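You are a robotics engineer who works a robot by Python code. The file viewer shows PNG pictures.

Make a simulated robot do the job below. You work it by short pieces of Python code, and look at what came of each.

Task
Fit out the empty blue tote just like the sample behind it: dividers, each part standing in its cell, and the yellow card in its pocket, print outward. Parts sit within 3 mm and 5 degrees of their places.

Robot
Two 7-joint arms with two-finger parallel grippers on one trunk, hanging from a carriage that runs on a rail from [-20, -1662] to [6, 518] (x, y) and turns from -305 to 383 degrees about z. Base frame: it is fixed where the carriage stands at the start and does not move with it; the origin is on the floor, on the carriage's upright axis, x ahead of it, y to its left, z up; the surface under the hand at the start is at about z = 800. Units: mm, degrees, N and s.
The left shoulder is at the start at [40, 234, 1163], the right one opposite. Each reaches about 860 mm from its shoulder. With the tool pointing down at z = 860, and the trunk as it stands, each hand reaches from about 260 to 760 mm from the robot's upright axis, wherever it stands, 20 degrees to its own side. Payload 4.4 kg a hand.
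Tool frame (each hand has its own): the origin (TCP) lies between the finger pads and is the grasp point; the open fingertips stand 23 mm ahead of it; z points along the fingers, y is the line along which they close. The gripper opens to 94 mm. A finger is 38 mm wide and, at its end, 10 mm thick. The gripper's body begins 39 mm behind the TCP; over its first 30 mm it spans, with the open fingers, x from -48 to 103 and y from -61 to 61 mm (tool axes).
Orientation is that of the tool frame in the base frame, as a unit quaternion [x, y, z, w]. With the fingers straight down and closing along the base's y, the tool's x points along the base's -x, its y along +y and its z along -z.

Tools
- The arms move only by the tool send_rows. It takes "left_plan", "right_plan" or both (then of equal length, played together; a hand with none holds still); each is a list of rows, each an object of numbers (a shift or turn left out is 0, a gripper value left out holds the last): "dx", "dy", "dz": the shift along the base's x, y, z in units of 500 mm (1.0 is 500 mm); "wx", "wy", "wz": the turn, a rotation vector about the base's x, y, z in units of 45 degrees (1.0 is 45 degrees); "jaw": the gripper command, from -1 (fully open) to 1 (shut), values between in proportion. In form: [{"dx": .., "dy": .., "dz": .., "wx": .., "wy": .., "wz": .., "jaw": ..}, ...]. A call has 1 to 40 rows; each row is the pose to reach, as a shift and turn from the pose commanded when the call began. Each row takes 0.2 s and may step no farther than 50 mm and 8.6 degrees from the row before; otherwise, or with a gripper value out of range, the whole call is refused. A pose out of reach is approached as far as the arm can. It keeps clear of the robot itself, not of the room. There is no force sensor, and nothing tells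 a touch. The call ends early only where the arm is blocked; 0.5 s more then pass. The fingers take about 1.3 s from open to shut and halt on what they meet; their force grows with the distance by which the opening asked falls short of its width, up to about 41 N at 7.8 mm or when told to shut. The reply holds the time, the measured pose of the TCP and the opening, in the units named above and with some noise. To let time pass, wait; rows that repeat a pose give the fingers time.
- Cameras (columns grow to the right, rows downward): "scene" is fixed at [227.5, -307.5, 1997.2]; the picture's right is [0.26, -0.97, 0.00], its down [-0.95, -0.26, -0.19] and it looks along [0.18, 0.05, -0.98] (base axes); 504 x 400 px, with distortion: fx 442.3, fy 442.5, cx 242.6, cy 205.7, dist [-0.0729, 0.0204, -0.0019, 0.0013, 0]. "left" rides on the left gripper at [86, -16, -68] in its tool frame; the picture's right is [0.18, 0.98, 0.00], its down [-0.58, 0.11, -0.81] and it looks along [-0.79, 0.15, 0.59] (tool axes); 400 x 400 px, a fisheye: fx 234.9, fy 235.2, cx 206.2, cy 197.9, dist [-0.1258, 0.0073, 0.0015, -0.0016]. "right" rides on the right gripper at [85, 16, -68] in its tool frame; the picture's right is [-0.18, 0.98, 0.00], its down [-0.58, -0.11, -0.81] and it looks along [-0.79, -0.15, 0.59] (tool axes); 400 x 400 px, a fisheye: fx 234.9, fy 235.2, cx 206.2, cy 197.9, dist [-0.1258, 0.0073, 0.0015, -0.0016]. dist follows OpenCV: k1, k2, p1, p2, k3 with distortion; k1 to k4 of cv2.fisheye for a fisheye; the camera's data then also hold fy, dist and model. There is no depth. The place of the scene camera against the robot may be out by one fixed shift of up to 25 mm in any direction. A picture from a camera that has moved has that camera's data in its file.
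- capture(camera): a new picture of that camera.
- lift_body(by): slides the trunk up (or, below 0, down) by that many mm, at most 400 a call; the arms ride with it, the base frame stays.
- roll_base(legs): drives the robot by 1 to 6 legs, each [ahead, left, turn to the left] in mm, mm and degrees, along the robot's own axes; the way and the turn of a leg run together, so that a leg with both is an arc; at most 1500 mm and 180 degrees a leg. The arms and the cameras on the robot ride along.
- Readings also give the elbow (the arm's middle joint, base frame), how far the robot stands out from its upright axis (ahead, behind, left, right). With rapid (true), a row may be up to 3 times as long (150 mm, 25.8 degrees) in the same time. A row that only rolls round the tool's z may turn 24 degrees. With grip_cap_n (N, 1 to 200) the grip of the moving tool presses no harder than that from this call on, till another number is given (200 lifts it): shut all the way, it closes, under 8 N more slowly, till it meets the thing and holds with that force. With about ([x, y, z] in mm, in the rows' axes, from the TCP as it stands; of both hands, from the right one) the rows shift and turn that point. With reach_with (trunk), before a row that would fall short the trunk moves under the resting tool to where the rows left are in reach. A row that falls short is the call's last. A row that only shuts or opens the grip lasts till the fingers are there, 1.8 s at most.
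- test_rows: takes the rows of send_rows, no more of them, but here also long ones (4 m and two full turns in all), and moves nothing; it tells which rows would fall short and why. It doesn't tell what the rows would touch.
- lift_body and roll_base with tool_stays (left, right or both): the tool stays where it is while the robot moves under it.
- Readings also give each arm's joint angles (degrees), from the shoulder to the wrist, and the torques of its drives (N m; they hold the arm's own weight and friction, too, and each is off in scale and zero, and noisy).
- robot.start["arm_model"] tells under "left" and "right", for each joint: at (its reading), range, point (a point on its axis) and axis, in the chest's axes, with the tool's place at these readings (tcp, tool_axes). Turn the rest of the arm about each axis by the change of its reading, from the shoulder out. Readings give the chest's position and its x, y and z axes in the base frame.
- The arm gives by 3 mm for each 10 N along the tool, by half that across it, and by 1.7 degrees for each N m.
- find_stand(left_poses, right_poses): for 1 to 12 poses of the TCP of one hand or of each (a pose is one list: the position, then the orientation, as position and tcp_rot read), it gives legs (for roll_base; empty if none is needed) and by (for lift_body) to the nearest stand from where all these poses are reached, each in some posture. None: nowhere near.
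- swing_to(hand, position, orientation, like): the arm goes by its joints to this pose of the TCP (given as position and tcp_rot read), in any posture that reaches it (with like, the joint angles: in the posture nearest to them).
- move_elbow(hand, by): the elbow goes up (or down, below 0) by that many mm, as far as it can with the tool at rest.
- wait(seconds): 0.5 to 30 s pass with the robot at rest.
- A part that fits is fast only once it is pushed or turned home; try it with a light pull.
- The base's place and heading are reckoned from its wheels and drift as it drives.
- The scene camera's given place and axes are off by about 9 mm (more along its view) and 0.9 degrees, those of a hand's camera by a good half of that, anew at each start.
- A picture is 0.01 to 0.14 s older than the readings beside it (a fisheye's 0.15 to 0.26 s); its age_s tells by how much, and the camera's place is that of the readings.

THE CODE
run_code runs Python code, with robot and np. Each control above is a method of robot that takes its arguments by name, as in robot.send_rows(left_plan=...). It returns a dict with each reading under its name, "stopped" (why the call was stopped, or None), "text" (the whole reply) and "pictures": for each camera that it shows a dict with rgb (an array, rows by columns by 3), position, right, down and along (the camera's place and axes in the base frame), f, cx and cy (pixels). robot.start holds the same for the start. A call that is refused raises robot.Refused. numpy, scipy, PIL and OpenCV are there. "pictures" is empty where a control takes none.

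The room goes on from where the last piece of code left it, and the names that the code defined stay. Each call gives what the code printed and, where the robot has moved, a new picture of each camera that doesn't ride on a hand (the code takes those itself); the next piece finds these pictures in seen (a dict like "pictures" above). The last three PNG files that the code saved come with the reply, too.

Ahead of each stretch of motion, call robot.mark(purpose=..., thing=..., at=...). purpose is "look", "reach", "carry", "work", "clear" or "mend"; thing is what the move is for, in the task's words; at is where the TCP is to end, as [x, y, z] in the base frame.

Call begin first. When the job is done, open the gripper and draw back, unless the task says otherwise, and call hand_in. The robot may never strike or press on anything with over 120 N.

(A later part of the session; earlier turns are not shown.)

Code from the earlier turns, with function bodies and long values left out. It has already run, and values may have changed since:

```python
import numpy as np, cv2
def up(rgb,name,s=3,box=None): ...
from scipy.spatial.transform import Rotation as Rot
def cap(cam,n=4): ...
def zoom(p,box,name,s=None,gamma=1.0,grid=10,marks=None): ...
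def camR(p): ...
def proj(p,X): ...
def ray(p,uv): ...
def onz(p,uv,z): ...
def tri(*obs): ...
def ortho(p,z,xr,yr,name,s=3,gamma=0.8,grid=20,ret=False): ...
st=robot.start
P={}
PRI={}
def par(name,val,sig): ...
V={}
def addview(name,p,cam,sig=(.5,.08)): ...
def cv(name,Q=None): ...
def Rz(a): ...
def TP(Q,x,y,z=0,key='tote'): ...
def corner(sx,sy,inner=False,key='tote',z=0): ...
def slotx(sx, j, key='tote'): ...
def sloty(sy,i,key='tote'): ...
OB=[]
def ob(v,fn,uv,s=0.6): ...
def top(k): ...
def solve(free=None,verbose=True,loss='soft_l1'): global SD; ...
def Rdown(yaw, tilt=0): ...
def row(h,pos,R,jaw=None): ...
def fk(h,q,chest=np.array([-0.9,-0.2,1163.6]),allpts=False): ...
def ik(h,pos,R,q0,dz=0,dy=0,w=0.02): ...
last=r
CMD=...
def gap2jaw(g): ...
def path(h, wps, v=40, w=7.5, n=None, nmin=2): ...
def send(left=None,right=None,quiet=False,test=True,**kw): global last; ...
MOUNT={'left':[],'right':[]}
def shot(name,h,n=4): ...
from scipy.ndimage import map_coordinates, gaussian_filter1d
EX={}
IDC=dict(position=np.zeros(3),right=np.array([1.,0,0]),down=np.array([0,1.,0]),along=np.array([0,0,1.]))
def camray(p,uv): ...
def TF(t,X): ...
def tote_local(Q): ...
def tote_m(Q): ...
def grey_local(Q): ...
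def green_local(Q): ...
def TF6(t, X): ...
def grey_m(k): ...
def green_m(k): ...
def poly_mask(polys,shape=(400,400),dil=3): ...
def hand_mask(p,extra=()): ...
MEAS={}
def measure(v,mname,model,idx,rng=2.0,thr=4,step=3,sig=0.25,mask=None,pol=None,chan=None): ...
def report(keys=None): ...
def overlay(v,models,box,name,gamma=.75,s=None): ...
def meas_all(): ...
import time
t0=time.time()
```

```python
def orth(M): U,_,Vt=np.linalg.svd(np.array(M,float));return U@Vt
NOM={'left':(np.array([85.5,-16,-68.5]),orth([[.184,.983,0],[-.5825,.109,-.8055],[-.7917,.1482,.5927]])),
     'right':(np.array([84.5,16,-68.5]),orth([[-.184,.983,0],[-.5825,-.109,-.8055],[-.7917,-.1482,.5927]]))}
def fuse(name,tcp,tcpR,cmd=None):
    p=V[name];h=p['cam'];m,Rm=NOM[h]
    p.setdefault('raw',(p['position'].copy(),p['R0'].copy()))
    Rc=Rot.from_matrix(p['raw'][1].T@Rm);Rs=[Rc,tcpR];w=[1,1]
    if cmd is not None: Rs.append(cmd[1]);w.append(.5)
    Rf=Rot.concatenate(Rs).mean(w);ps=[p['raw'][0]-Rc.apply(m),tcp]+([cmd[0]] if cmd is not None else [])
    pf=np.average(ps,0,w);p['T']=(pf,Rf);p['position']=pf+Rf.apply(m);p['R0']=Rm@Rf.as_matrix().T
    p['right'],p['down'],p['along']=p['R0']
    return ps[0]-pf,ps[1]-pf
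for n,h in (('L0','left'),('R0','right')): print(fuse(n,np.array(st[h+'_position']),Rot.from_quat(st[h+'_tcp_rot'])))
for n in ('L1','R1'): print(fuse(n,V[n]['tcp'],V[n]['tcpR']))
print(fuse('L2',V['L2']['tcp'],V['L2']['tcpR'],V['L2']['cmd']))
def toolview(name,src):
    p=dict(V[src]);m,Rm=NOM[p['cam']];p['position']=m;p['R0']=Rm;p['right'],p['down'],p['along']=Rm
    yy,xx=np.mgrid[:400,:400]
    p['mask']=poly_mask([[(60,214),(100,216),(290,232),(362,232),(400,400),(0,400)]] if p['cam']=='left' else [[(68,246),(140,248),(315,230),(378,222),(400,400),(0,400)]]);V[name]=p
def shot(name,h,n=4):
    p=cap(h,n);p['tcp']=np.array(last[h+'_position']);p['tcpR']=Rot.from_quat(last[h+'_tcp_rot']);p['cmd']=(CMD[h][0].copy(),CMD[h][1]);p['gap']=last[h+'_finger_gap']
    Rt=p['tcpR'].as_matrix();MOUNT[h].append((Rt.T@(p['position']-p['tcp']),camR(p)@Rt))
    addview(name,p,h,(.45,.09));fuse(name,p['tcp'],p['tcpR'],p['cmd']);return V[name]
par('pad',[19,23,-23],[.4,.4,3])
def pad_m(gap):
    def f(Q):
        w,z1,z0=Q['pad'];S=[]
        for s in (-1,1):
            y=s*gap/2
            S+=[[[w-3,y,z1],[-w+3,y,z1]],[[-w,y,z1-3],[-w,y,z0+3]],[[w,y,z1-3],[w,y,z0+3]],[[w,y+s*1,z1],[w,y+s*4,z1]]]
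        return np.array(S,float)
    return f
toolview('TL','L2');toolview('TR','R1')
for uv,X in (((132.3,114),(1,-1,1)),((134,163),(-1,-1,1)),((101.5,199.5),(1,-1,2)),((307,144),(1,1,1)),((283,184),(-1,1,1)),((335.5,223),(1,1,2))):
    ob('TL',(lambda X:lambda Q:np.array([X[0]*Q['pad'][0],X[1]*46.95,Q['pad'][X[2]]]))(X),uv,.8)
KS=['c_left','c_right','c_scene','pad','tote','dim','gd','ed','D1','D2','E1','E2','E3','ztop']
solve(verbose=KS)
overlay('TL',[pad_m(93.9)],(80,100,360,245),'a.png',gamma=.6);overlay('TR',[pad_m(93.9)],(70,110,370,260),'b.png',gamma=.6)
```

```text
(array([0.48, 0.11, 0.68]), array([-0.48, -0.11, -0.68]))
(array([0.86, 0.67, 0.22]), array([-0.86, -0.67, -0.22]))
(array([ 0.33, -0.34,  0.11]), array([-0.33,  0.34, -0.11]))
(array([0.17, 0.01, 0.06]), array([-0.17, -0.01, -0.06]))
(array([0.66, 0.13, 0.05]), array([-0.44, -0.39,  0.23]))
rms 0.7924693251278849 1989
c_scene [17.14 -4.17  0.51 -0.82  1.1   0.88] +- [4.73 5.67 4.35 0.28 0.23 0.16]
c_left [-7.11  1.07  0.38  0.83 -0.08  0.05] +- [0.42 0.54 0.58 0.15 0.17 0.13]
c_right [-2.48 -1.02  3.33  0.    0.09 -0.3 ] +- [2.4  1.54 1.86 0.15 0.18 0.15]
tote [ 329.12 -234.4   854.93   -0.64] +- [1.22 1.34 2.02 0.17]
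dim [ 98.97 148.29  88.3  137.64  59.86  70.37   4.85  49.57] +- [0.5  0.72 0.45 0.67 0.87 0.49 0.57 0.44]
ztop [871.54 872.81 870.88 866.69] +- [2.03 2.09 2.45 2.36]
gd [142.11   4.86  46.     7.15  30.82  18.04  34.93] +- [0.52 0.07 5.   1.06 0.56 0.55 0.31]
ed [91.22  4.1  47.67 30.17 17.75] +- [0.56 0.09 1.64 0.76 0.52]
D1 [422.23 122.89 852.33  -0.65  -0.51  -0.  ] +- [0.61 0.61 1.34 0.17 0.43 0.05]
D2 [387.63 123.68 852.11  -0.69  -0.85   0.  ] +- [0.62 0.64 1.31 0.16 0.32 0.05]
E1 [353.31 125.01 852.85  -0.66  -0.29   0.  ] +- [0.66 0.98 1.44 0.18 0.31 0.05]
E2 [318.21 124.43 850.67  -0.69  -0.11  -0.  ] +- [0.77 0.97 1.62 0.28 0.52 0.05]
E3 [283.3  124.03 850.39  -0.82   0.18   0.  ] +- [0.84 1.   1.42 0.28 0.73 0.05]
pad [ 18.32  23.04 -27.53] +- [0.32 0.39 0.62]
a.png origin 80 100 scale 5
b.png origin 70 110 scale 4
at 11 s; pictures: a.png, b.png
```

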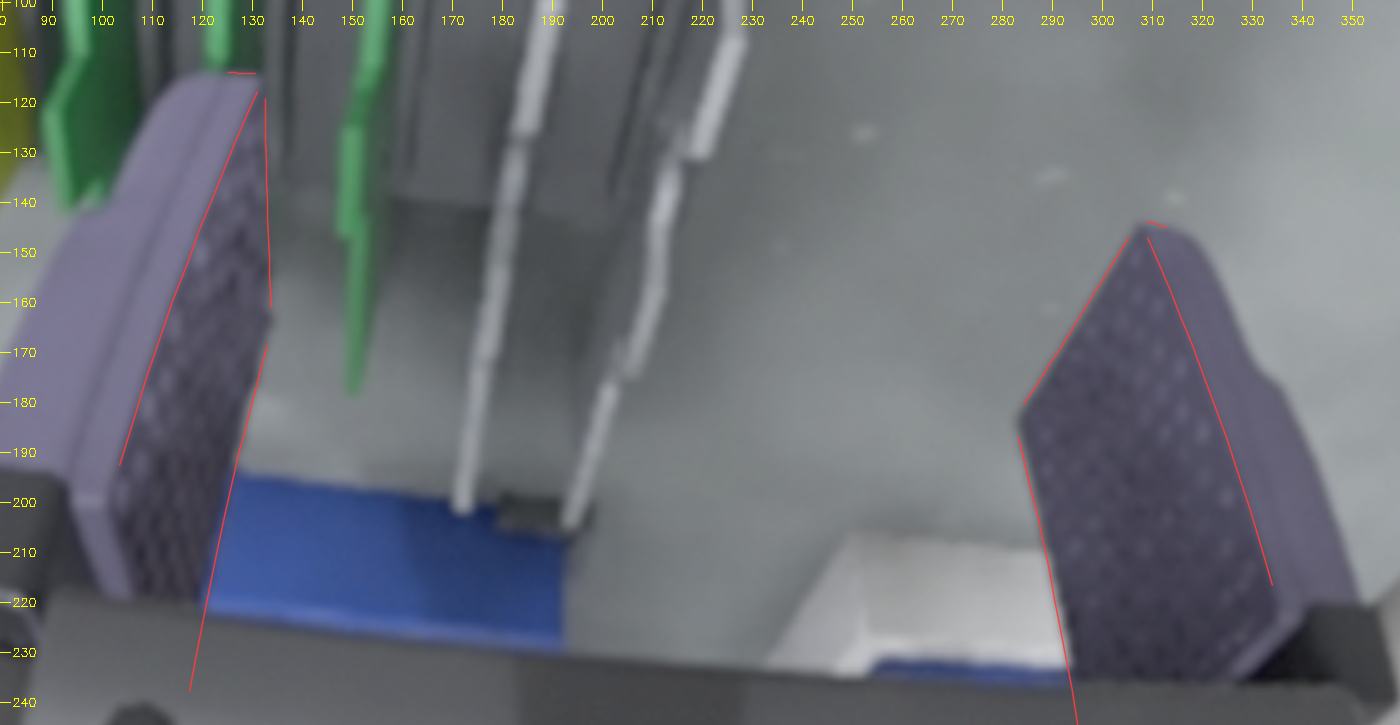

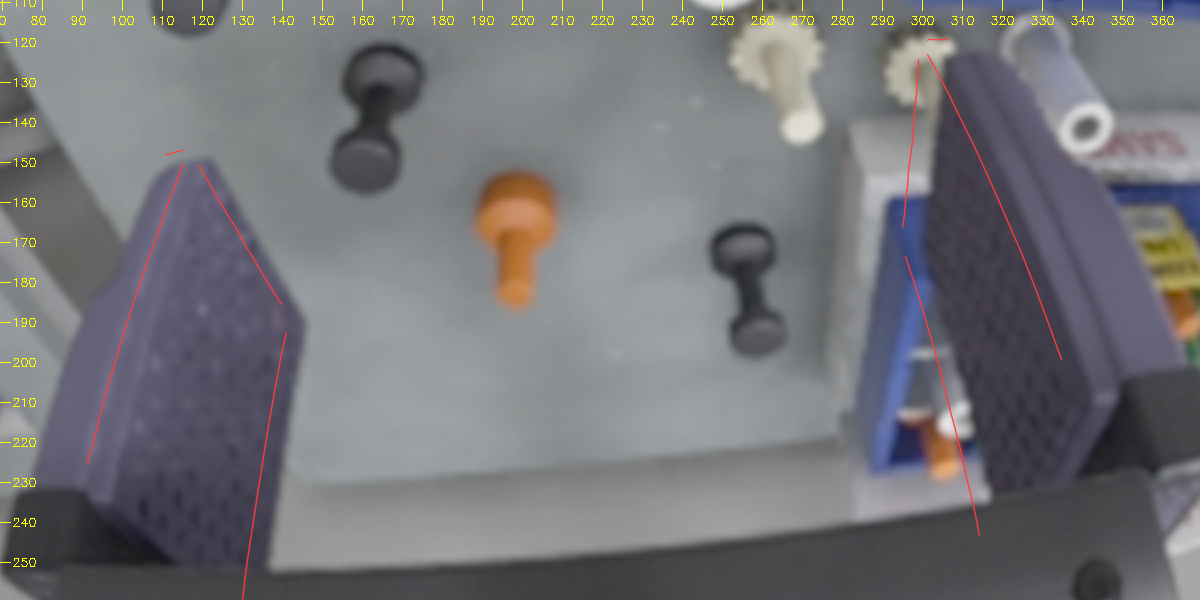

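```python
for uv,X in (((122.5,148.7),(1,-1,1)),((146,189),(-1,-1,1)),((97,233.5),(1,-1,2)),((305.5,122.5),(1,1,1)),((300.3,171.5),(-1,1,1)),((342,209),(1,1,2))):
    ob('TR',(lambda X:lambda Q:np.array([X[0]*Q['pad'][0],X[1]*46.95,Q['pad'][X[2]]]))(X),uv,1.0)
solve(verbose=False)
toolview('TL1','L1');toolview('TR0','R0')
def meas_pads():
    measure('TL','pad',pad_m(93.9),[0,1,2,3,4,5,6,7],rng=1.5,thr=2,sig=.3);measure('TL1','pad',pad_m(93.9),[4,5,7,2],rng=1.5,thr=2,sig=.3)
    measure('TR','pad',pad_m(93.9),[0,1,3,4,5,6],rng=1.5,thr=2,sig=.3);measure('TR0','pad',pad_m(93.9),[0,1,3,4,5,6,7],rng=1.5,thr=2,sig=.3)
meas_pads();solve(verbose=False);meas_pads();meas_all();solve(verbose=KS);report(['TL','TL1','TR','TR0'])
overlay('TR',[pad_m(93.9)],(70,110,370,260),'b.png',gamma=.6)
```

```text
rms 0.6398946044485856 2315
c_scene [18.63 -3.51 -3.83 -0.84  1.07  0.91] +- [4.38 5.5  1.93 0.27 0.21 0.08]
c_left [-7.    0.95  0.78  0.82 -0.04  0.1 ] +- [0.21 0.41 0.26 0.12 0.09 0.06]
c_right [-5.77 -2.2   3.27  0.07  0.02 -0.24] +- [0.26 0.4  0.25 0.12 0.11 0.06]
tote [ 329.07 -236.22  852.39   -0.63] +- [0.57 0.53 1.02 0.08]
dim [ 99.57 149.16  88.83 138.42  60.23  70.73   4.93  49.8 ] +- [0.24 0.31 0.22 0.32 0.83 0.4  0.57 0.38]
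ztop [869.28 870.59 868.42 864.42] +- [1.25 1.34 1.71 1.65]
gd [142.27   4.98  46.     6.51  30.95  18.29  34.93] +- [0.45 0.07 5.   0.96 0.56 0.53 0.3 ]
ed [91.66  4.27 46.19 30.53 17.59] +- [0.51 0.09 1.58 0.76 0.5 ]
D1 [422.48 122.46 851.04  -0.58  -0.35  -0.01] +- [0.54 0.55 1.12 0.08 0.42 0.05]
D2 [387.66 123.22 850.94  -0.57  -0.26  -0.  ] +- [0.53 0.56 1.11 0.08 0.31 0.05]
E1 [353.09 123.52 851.05  -0.5   -0.52  -0.  ] +- [0.54 0.86 1.27 0.11 0.29 0.05]
E2 [317.84 123.44 849.38  -0.56  -0.48  -0.  ] +- [0.63 0.84 1.45 0.25 0.54 0.05]
E3 [282.78 123.32 849.4   -0.72  -0.4   -0.  ] +- [0.65 0.83 1.22 0.25 0.75 0.05]
pad [ 18.17  23.01 -27.13] +- [0.06 0.39 0.45]
('TL', 'pad') 0:-0.19(9) 1:0.21(16) 2:0.33(26) 3:-0.08(1) 4:0.11(13) 5:0.03(14) 6:0.12(24) 7:-0.11(1)
('TL1', 'pad') 2:-0.49(16) 4:-0.16(13) 5:-0.13(14) 7:-0.00(1)
('TR', 'pad') 0:0.02(13) 1:-0.11(17) 3:-0.24(1) 4:0.00(13) 5:0.12(18) 6:-0.03(27)
('TR0', 'pad') 0:0.17(13) 1:-0.07(17) 3:1.27(1) 4:-0.02(13) 5:-0.09(18) 6:-0.06(27) 7:0.16(1)
b.png origin 70 110 scale 4
at 11 s; pictures: b.png
```

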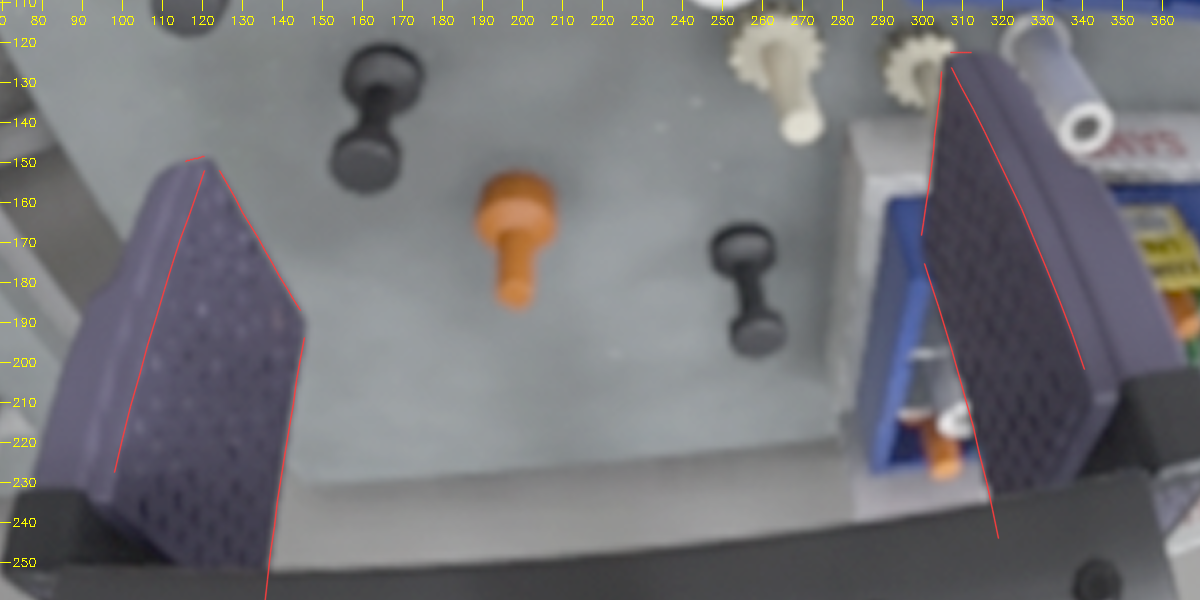

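```python
def setjaw(pl,j,i0=0): return [(p,R,j if i>=i0 else jj) for i,(p,R,jj) in enumerate(pl)]
g=TF6(P['D1'],[0,35,0]);yawg=P['D1'][3];print(g,yawg)
robot.mark(purpose='reach',thing='grey divider',at=[g[0],g[1],860])
send(left=setjaw(path('left',[([g[0],g[1],903],Rdown(-90+yawg),None)],v=22),gap2jaw(22)))
shot('L3','left')
overlay('L3',[grey_m('D1'),grey_m('D2'),green_m('E1')],(60,0,330,240),'a.png')
```

```text
[422.83 157.46 851.03] -0.5804373998471113
left cmd [422.83 157.46 903.  ] err [-0.73 -0.56  0.6 ] [-0.08  0.08  0.09] gap 22.0 q [50.9, 51.5, -90.6, 99.6, 58.6, -64.6, -34.9] tq [14.98, 6.27, 7.12, 3.11, -0.2, 0.15, 0.07] t 12.5
a.png origin 60 0 scale 5
at 12 s; pictures: scene, a.png
```

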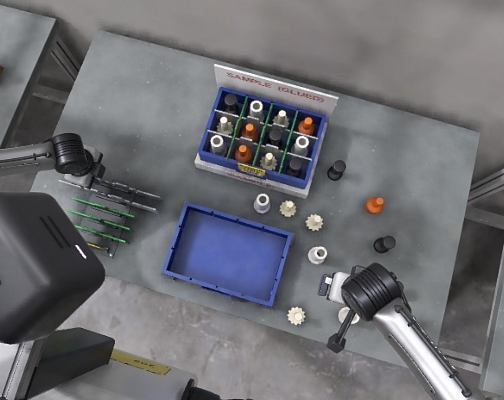

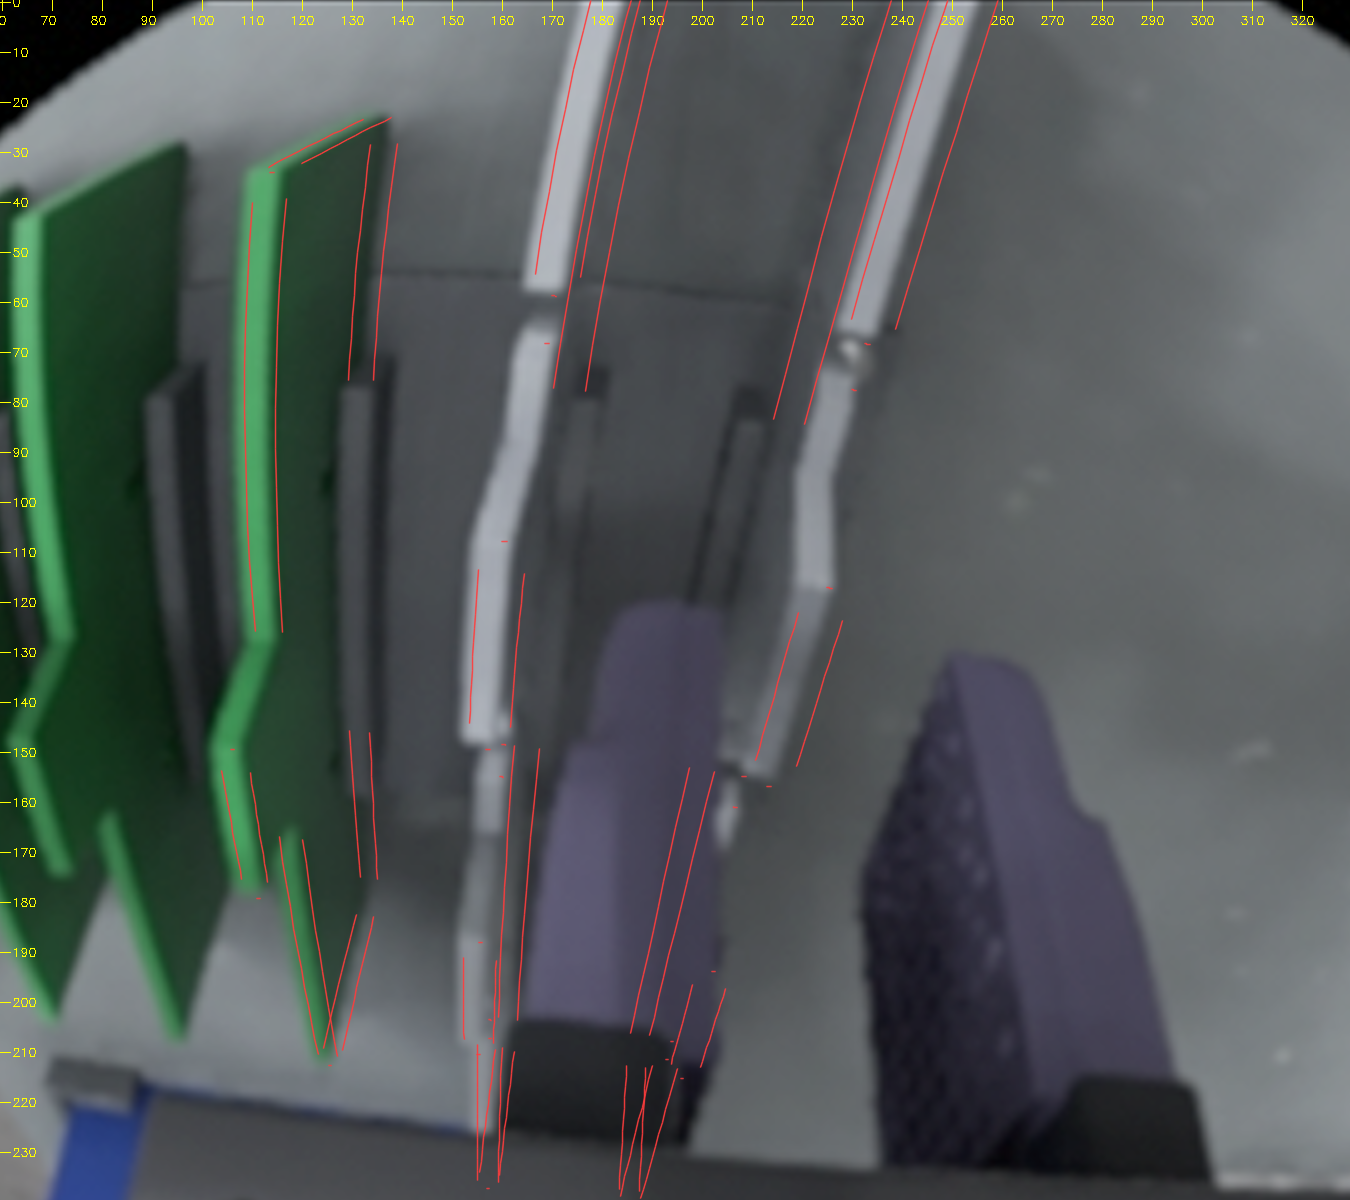

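```python
from scipy.optimize import curve_fit
from scipy.special import erf
def strip(v,mname,model,idx,t=4.,rng=3.,step=4,sig=.2,chan=(.3,.5,.2),mask=None,store=True,minc=6):
    # centre of a thin bright/dark band of width t: profile fit with own level on each side
    p=cv(v);S=model(P);im=p['rgb'].astype(float)@np.array(chan)
    if mask is None: mask=V[v].get('mask')
    if mask is None: mask=hand_mask(p) if p['cam']!='scene' else np.zeros(im.shape,bool);V[v]['mask']=mask
    I=[];UV=[];W=[];WID=[]
    for i in idx:
        A,B=S[i];pp=proj(p,A+np.outer(np.linspace(0,1,60),B-A));ok=(pp[:,0]>0)&(pp[:,1]>0)&(pp[:,0]<im.shape[1]-1)&(pp[:,1]<im.shape[0]-1)
        if ok.sum()<2: continue
        u=np.linspace(0,1,60)[ok];Ln=np.linalg.norm(np.diff(pp[ok],axis=0),axis=1).sum();n=max(1,int(Ln/step));got=[]
        e=(B-A)/np.linalg.norm(B-A);side=np.cross(e,[0,0,1.]);side/=np.linalg.norm(side)
        for s in u[0]+(u[-1]-u[0])*(np.arange(n)+.5)/n:
            X=A+s*(B-A);c=proj(p,X);d=proj(p,X+e*.1)-c;d/=np.linalg.norm(d);nn=np.array([-d[1],d[0]])
            xi,yi=int(round(c[0])),int(round(c[1]))
            if not(0<=xi<im.shape[1] and 0<=yi<im.shape[0]) or mask[yi,xi]: continue
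            hw=abs((proj(p,X+side*t/2)-c)@nn);ts=np.arange(-hw-rng-3,hw+rng+3,.25)
            pts=c+ts[:,None,None]*nn+np.array([-1.5,-.5,.5,1.5])[None,:,None]*d
            y=map_coordinates(im,[pts[...,1],pts[...,0]],order=1,mode='nearest').mean(1)
            best=[];cs=np.arange(-rng,rng+.01,.05);sg=1.05 if p['cam']!='scene' else .6
            for c0 in cs:
                w=np.clip(hw+3-np.abs(ts-c0),0,1);a=.5*(1+erf((ts-c0+hw)/sg/1.414));b=.5*(1+erf((ts-c0-hw)/sg/1.414))
                M=np.stack([1-a,a-b,b],1)*w[:,None];co=np.linalg.lstsq(M,y*w,rcond=None)[0]
                con=min(co[1]-co[0],co[1]-co[2]);best.append((np.sqrt(((M@co-y*w)**2).sum()/w.sum())/max(con,.1),con))
            best=np.array(best);k=int(np.argmin(best[:,0]))
            if best[k,1]<minc or k in (0,len(cs)-1) or best[k,0]>.25: continue
            got.append(c+cs[k]*nn)
        for q in got: I.append(i);UV.append(q);W.append(sig*np.sqrt(max(1,len(got)/3)))
    reg(v,mname,model,idx,I,UV,W)
def reg(v,mname,model,idx,I,UV,W):
    if not len(I): EX.pop((v,mname),None);MEAS.pop((v,mname),None);return
    I=np.array(I);UV=np.array(UV);W=np.array(W);RY=np.array([camray(V[v],q) for q in UV])
    def f(Q,C):
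        c=C[v];S=(model(Q)-c['position'])@np.array([c['right'],c['down'],c['along']]).T
        N=np.cross(S[:,0],S[:,1]);N/=np.linalg.norm(N,axis=1)[:,None]
        return (N[I]*RY).sum(1)*c['f']/W
    EX[(v,mname)]=f;MEAS[(v,mname)]=(I,UV,W,model,idx)
def grey_cl(Q):
    S=grey_local(Q);return np.array([(S[0]+S[2])/2,(S[1]+S[3])/2,(S[4]+S[6])/2,(S[5]+S[7])/2])
def green_cl(Q):
    S=green_local(Q);return np.array([(S[0]+S[2])/2,(S[1]+S[3])/2,(S[4]+S[5])/2])
def grey_c(k): return lambda Q:TF6(Q[k],grey_cl(Q))
def green_c(k): return lambda Q:TF6(Q[k],green_cl(Q))
def drop(f):
    for k in [k for k in EX if f(k)]: EX.pop(k);MEAS.pop(k,None)
drop(lambda k:k[1] in ('D1','D2','E1','E2','E3'))
P['gd'][1]=4;P['ed'][1]=4;PRI['gd'][0][1]=4;PRI['ed'][0][1]=4;PRI['gd'][1][1]=.2;PRI['ed'][1][1]=.2
GC=(-.3,1,-.3)
def meas_rack():
    for v in ('L0','L1'):
        for k in ('D1','D2'): strip(v,k+'c',grey_c(k),[0,1,2,3],rng=2,sig=.25);measure(v,k,grey_m(k),[8,9,16,19],rng=1.5,sig=.4)
    for k in ('D1','D2'): strip('S0',k+'c',grey_c(k),[0,1],rng=1.5,sig=.25);measure('S0',k,grey_m(k),[8,9],rng=1.2,sig=.4)
    for k in ('E1','E2','E3'): strip('S0',k+'c',green_c(k),[0,1],rng=1.5,sig=.4,chan=GC);measure('S0',k,green_m(k),[6,7],rng=1.2,sig=.6)
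    for v in ('L2','L3'):
        for k in ('D1','D2'): strip(v,k+'c',grey_c(k),[0,1,2,3] if v=='L2' else [0,2],rng=4);measure(v,k,grey_m(k),[9,10,17,19] if v=='L2' else [10,11,17],rng=3,sig=.3)
        for k in ('E1','E2','E3'): strip(v,k+'c',green_c(k),[0,2],rng=4)
    measure('L2','E1',green_m('E1'),[7,9,10,16],rng=2);measure('L2','E2',green_m('E2'),[10,16],rng=2);measure('L2','E3',green_m('E3'),[9,10,16],rng=2)
    measure('L3','E1',green_m('E1'),[7,9,10,16],rng=3);measure('L3','E2',green_m('E2'),[7,9,10,16],rng=3)
meas_rack();solve(verbose=False);meas_rack();solve(verbose=KS+['v_L2','v_L3']);report(['L2','L3','L1'])
overlay('L3',[grey_m('D1'),grey_m('D2'),green_m('E1'),green_m('E2')],(40,0,310,240),'a.png')
```

```text
rms 0.7294697654693991 1941
c_scene [18.44 -3.49 -2.75 -0.81  1.07  0.93] +- [4.39 5.48 1.81 0.27 0.21 0.08]
c_left [-7.13  1.05  0.81  0.78 -0.1   0.11] +- [0.21 0.4  0.26 0.11 0.09 0.06]
c_right [-5.81 -2.14  3.27  0.04  0.   -0.23] +- [0.26 0.4  0.25 0.12 0.11 0.06]
tote [ 328.49 -236.22  852.75   -0.6 ] +- [0.53 0.5  0.98 0.08]
dim [ 99.43 148.98  88.7  138.25  60.14  70.51   4.92  49.8 ] +- [0.22 0.28 0.21 0.3  0.83 0.35 0.57 0.37]
ztop [869.57 870.85 868.73 864.65] +- [1.22 1.31 1.68 1.62]
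v_L2 [-0.46  0.75  0.09  0.02  0.11  0.11] +- [0.48 0.53 0.42 0.1  0.1  0.07]
gd [142.96   4.    46.     5.93  32.62  17.89  34.45] +- [0.48 0.2  5.   0.3  0.8  0.57 0.26]
ed [90.81  4.11 47.52 28.43 17.9 ] +- [0.41 0.2  0.78 1.05 0.24]
D1 [421.92 123.33 849.74  -0.56  -0.07  -0.01] +- [0.44 0.51 0.94 0.08 0.45 0.05]
D2 [387.   123.77 849.68  -0.55  -0.13   0.  ] +- [0.43 0.51 0.87 0.08 0.26 0.05]
E1 [352.05 121.84 849.39  -0.48  -0.18  -0.01] +- [0.45 0.64 0.8  0.14 0.27 0.05]
E2 [317.39 122.48 850.04  -0.78   0.15   0.03] +- [0.5  0.64 0.8  0.17 0.4  0.05]
E3 [281.97 123.21 849.25  -0.98   0.49  -0.  ] +- [0.57 0.7  0.83 0.22 0.44 0.05]
pad [ 18.16  23.01 -27.16] +- [0.06 0.39 0.45]
v_L3 [ 0.63 -0.32  0.08 -0.03 -0.06  0.1 ] +- [0.42 0.41 0.38 0.08 0.09 0.08]
('L1', 'tote') 0:0.07(32) 2:-0.01(9) 5:0.05(4) 6:0.01(10) 7:-0.08(12) 18:-0.07(29)
('L1', 'D1c') 0:-0.07(6) 1:0.00(11) 2:-0.05(3) 3:-0.01(4)
('L1', 'D1') 8:0.33(1) 9:0.10(1) 16:0.08(1) 19:-0.04(1)
('L1', 'D2c') 0:-0.05(6) 1:0.01(12) 2:0.12(3) 3:-0.05(4)
('L1', 'D2') 8:0.00(1) 9:-0.29(1) 16:-0.36(1) 19:-0.06(1)
('L2', 'D1c') 0:0.08(13) 1:0.09(6) 2:0.04(4) 3:-0.02(3)
('L2', 'D1') 9:0.45(1) 10:0.40(1) 17:-0.44(1) 19:0.09(1)
('L2', 'D2c') 0:0.04(13) 1:-0.04(6) 2:-0.08(5) 3:0.07(3)
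('L2', 'D2') 9:0.01(1) 10:-0.73(1) 17:-0.27(1) 19:-0.46(1)
('L2', 'E1c') 0:0.15(13) 2:0.01(3)
('L2', 'E2c') 0:-0.15(13) 2:-0.16(3)
('L2', 'E3c') 0:-0.07(12) 2:0.12(2)
('L3', 'D1c') 0:-0.02(16) 2:-0.04(8)
('L3', 'D1') 10:-0.42(1) 11:0.05(1) 17:0.07(1)
('L3', 'D2c') 0:-0.01(13) 2:0.07(8)
('L3', 'D2') 10:0.56(1) 11:-0.01(1) 17:0.44(1)
('L3', 'E1c') 0:0.05(21) 2:-0.07(4)
('L3', 'E2c') 0:0.03(19) 2:0.14(4)
('L3', 'E3c') 0:0.08(12) 2:0.00(4)
('L2', 'E1') 7:-0.11(1) 9:-0.08(1) 10:0.21(8) 16:-1.27(3)
('L2', 'E2') 10:-0.10(9) 16:0.69(4)
('L2', 'E3') 9:-0.45(1) 10:0.01(9) 16:-0.05(5)
('L3', 'E1') 7:0.08(1) 9:0.09(1) 10:-0.07(14) 16:0.22(7)
('L3', 'E2') 9:0.28(1) 10:0.05(14) 16:-0.46(9)
a.png origin 40 0 scale 5
at 12 s; pictures: a.png
```

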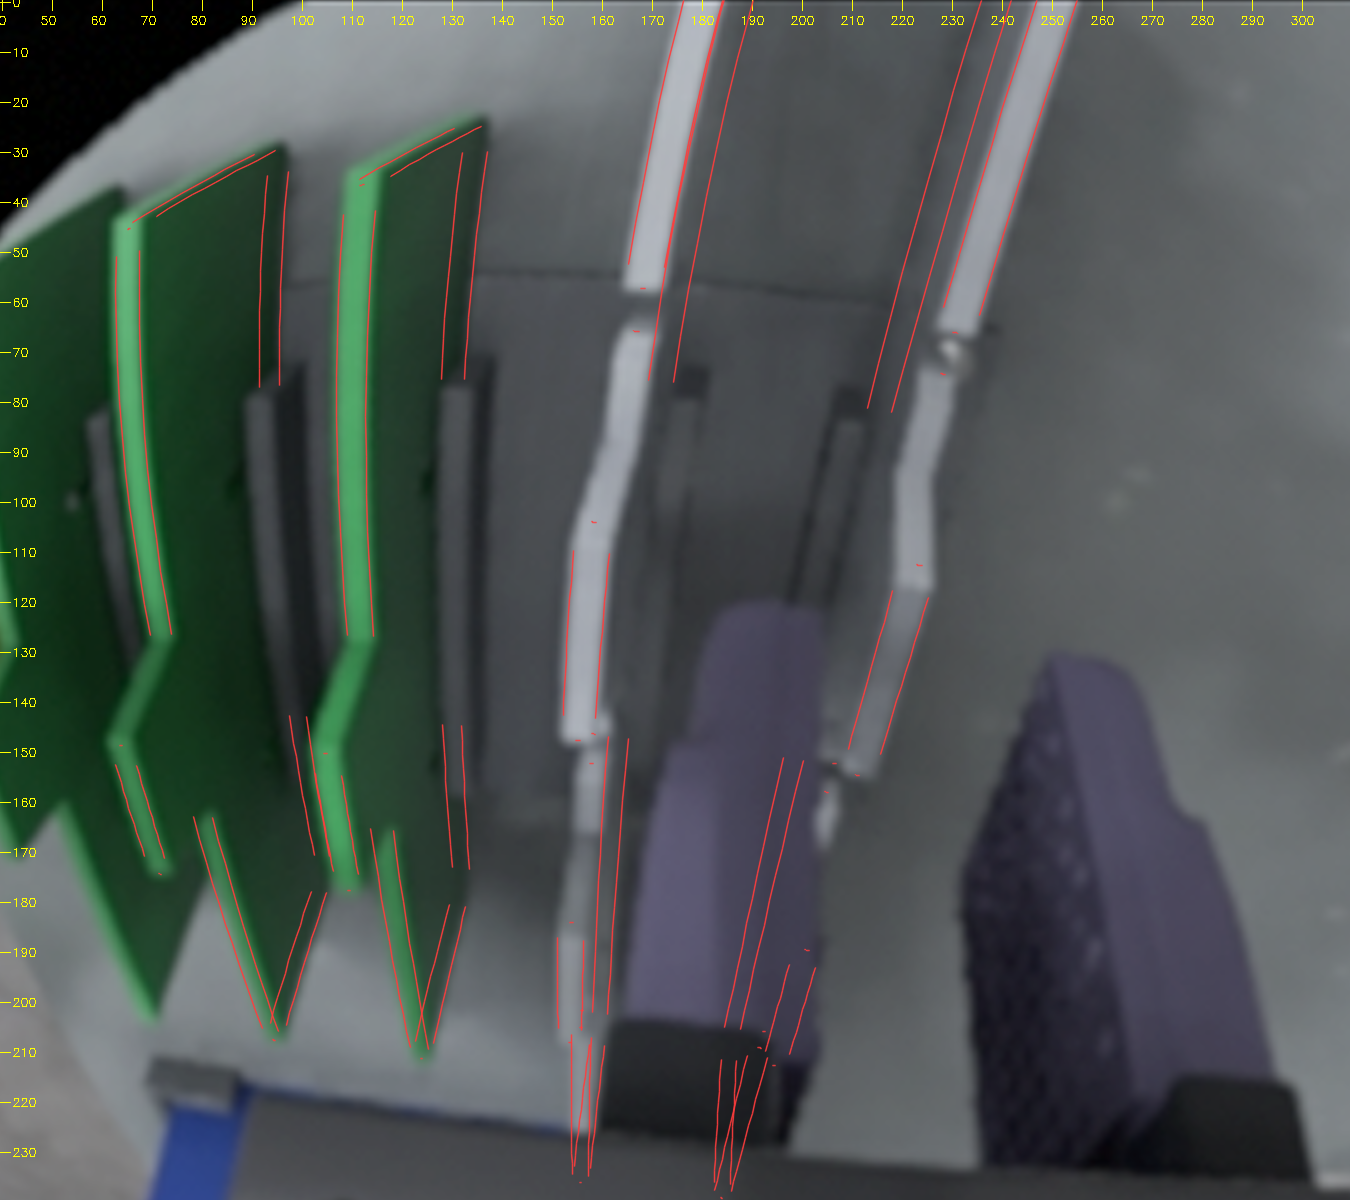

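```python
g=TF6(P['D1'],[0,35,0]);yawg=P['D1'][3];g=np.array([g[0],g[1]-.3,859.]);print(g,yawg)
pl=path('left',[(g,Rdown(-90+yawg),None)],v=18)
send(left=pl+[(g,Rdown(-90+yawg),1.0)])
shot('L4','left')
overlay('L4',[grey_m('D1'),grey_m('D2'),green_m('E1')],(40,0,310,240),'a.png')
```

```text
[422.26 158.03 859.  ] -0.5559912183597483
left cmd [422.26 158.03 859.  ] err [-1.16 -0.73  1.9 ] [-0.08  0.08  0.07] gap 3.3 q [48.5, 48.2, -92.7, 92.8, 57.4, -59.6, -36.1] tq [14.32, 6.52, 6.31, 2.27, -0.04, 0.12, -0.06] t 14.3
a.png origin 40 0 scale 5
at 14 s; pictures: scene, a.png
```

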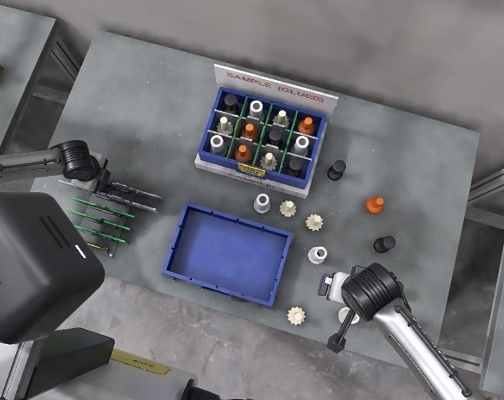

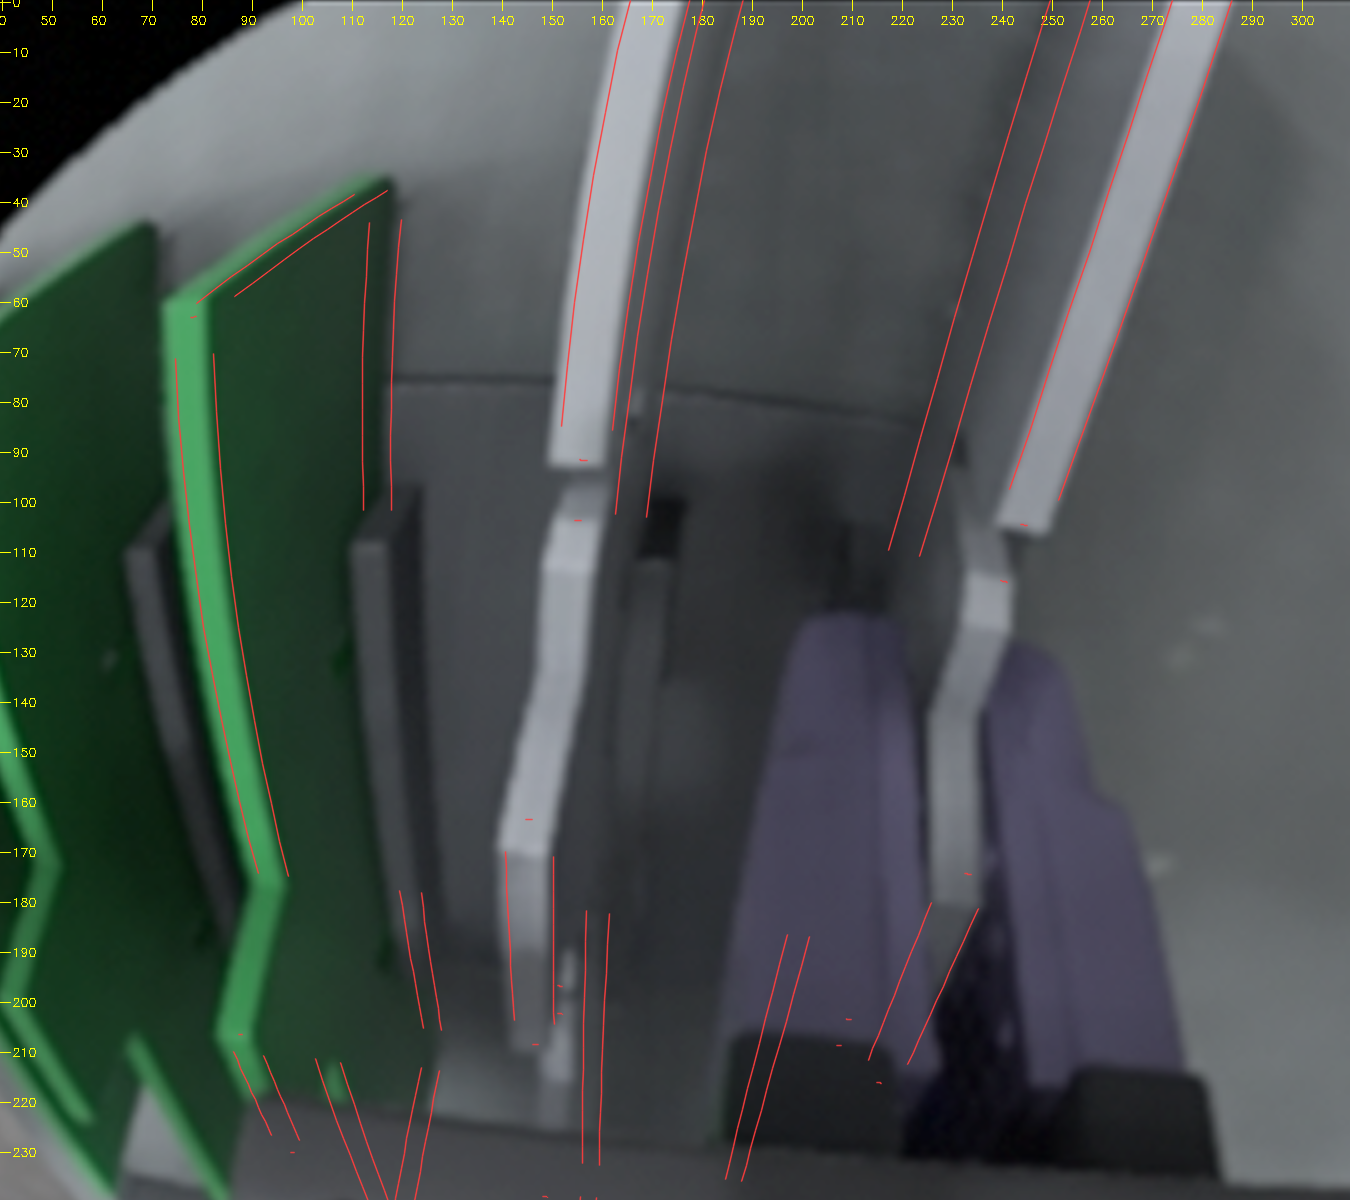

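```python
RV=Rdown(-90)
def toolpose(v,Q=None):
    Q=P if Q is None else Q
    p=V[v];d=Q['v_'+v];R=Rot.from_rotvec(np.radians(d[3:]))*p['T'][1]
    return p['position']+d[:3]-R.apply(NOM[p['cam']][0]),R
def held(v,k,local):
    def f(Q):
        p,R=toolpose(v,Q);M=(R*RV.inv()).as_matrix();return p+TF6(Q[k],local(Q))@M.T
    return f
strip('L4','D2c',grey_c('D2'),[0,2],rng=4);strip('L4','E1c',green_c('E1'),[0],rng=4);measure('L4','D2',grey_m('D2'),[10,11],rng=3,sig=.3)
measure('L4','D1',grey_m('D1'),[10],rng=3,sig=.3)
solve(verbose=['D1','D2','gd','v_L2','v_L3','v_L4']);print([toolpose(v)[0]-V[v]['cmd'][0] for v in ('L2','L3','L4')])
p4,R4=toolpose('L4');h0=(R4*RV.inv()).inv().apply(P['D1'][:3]-p4);print('in hand',h0)
ty=P['tote'][3];tgt=TF(P['tote'],[30,-h0[1],0]);zh=P['tote'][2]+7+48-h0[2];print(tgt,zh)
g=CMD['left'][0].copy();Rg=CMD['left'][1];Rt_=Rdown(-90+ty)
robot.mark(purpose='carry',thing='grey divider',at=[tgt[0],tgt[1],861])
pl=path('left',[(g+[0,0,30],Rg,None)],v=16)
CM=CMD['left'];CMD['left']=[pl[-1][0],pl[-1][1]]
pl2=path('left',[(g+[0,-25,78],Rg,None),([385,-60,942],Rt_,None),([tgt[0],tgt[1]+8,935],Rt_,None),([tgt[0],tgt[1],zh],Rt_,None)],v=38)
CMD['left']=CM
pr=path('right',[([338,-445,975],Rdown(90),None)])
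send(left=pl+pl2,right=pr)
shot('L5','left');shot('R5','right');addview('S5',cap('scene',6),'scene')
par('H1',np.r_[h0,0,0,0],[1,.5,.5,.3,.3,.2])
overlay('L5',[held('L5','H1',grey_local),tote_m],(20,0,400,250),'a.png')
overlay('R5',[held('L5','H1',grey_local),tote_m],(60,60,350,260),'b.png')
```

```text
rms 0.7222118356214458 2004
v_L2 [-0.55  0.69  0.22  0.01  0.13  0.09] +- [0.45 0.48 0.42 0.09 0.11 0.07]
gd [142.87   4.    46.     5.63  32.77  17.64  34.4 ] +- [0.46 0.2  5.   0.22 0.77 0.49 0.26]
D1 [421.7  123.35 850.15  -0.55   0.11  -0.01] +- [0.34 0.47 0.85 0.08 0.41 0.05]
D2 [386.81 123.8  850.06  -0.55  -0.04  -0.  ] +- [0.33 0.46 0.79 0.08 0.25 0.05]
v_L3 [ 0.53 -0.26  0.36 -0.05 -0.02  0.09] +- [0.33 0.34 0.34 0.08 0.08 0.07]
v_L4 [ 0.15 -0.08 -0.37  0.02 -0.05  0.03] +- [0.32 0.35 0.39 0.09 0.09 0.07]
[array([-0.12,  0.21,  0.74]), array([ 0.3 , -0.33,  1.03]), array([-0.51, -0.33,  0.86])]
in hand [  0.24 -34.33  -9.78]
[ 358.74 -202.1   852.76] 917.5420568267112
left cmd [ 358.74 -202.1   917.54] err [ 0.96 -0.5   0.36] [0.   0.16 0.11] gap 3.3 q [49.4, 6.4, -93.5, 90.3, 49.4, -83.3, -2.8] tq [16.75, -4.53, 8.17, 4.75, -0.24, 0.16, -0.05] t 17.7
right cmd [ 338. -445.  975.] err [-1.5  0.9  0.4] [0.   0.16 0.16] gap 93.9 q [17.1, 61.2, -48.8, 122.2, 51.2, -82.9, -39.1] tq [9.06, 10.97, 6.2, 5.05, -0.05, 0.07, 0.09] t 17.7
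a.png origin 20 0 scale 3
b.png origin 60 60 scale 4
at 18 s; pictures: scene, a.png, b.png
```

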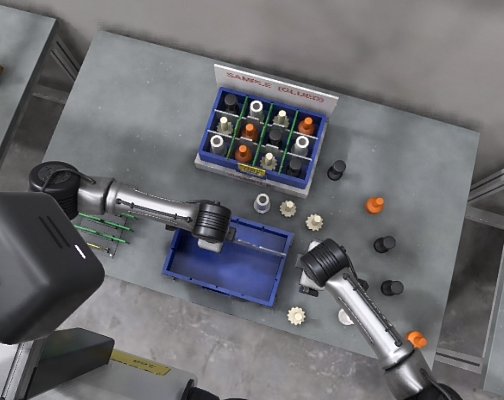

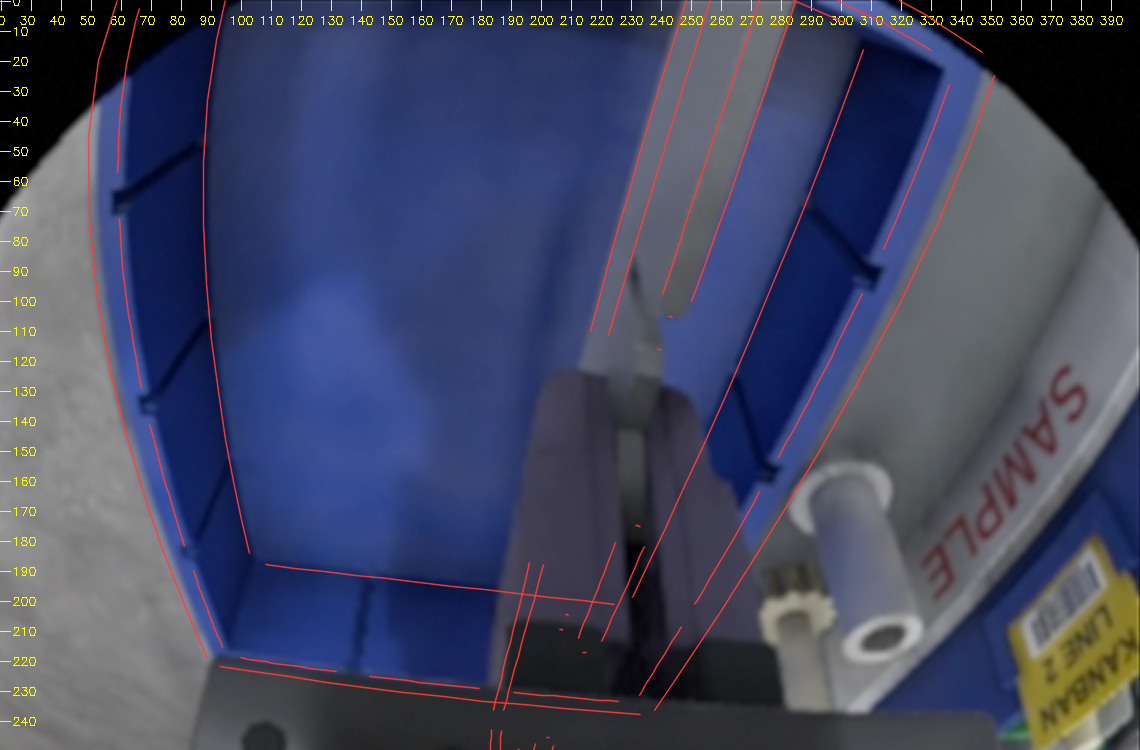

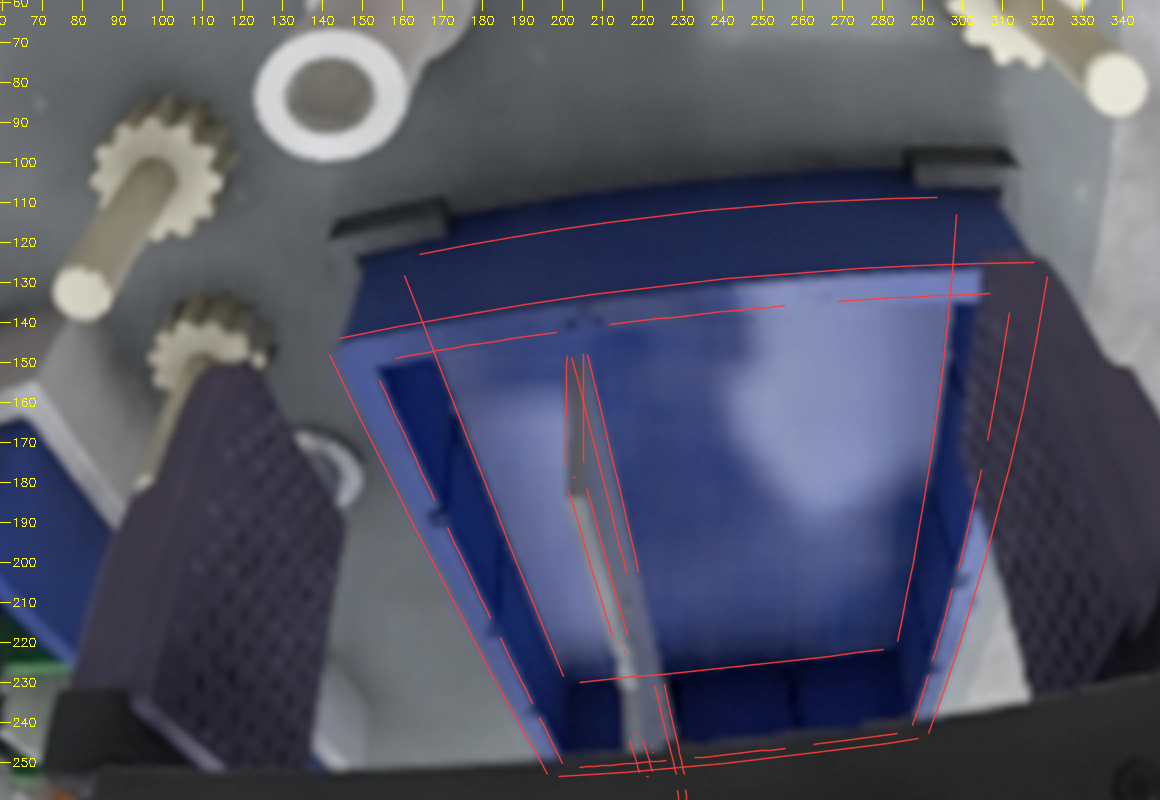

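```python
zoom(V['R5'],(175,120,280,210),'a.png',gamma=.55)
zoom(V['L5'],(230,0,360,175),'b.png',gamma=.55)
zoom(V['S5'],(205,210,305,290),'c.png',gamma=.7)
```

```text
a.png origin 175 120 scale 13
b.png origin 230 0 scale 6
c.png origin 205 210 scale 14
at 18 s; pictures: a.png, b.png, c.png
```

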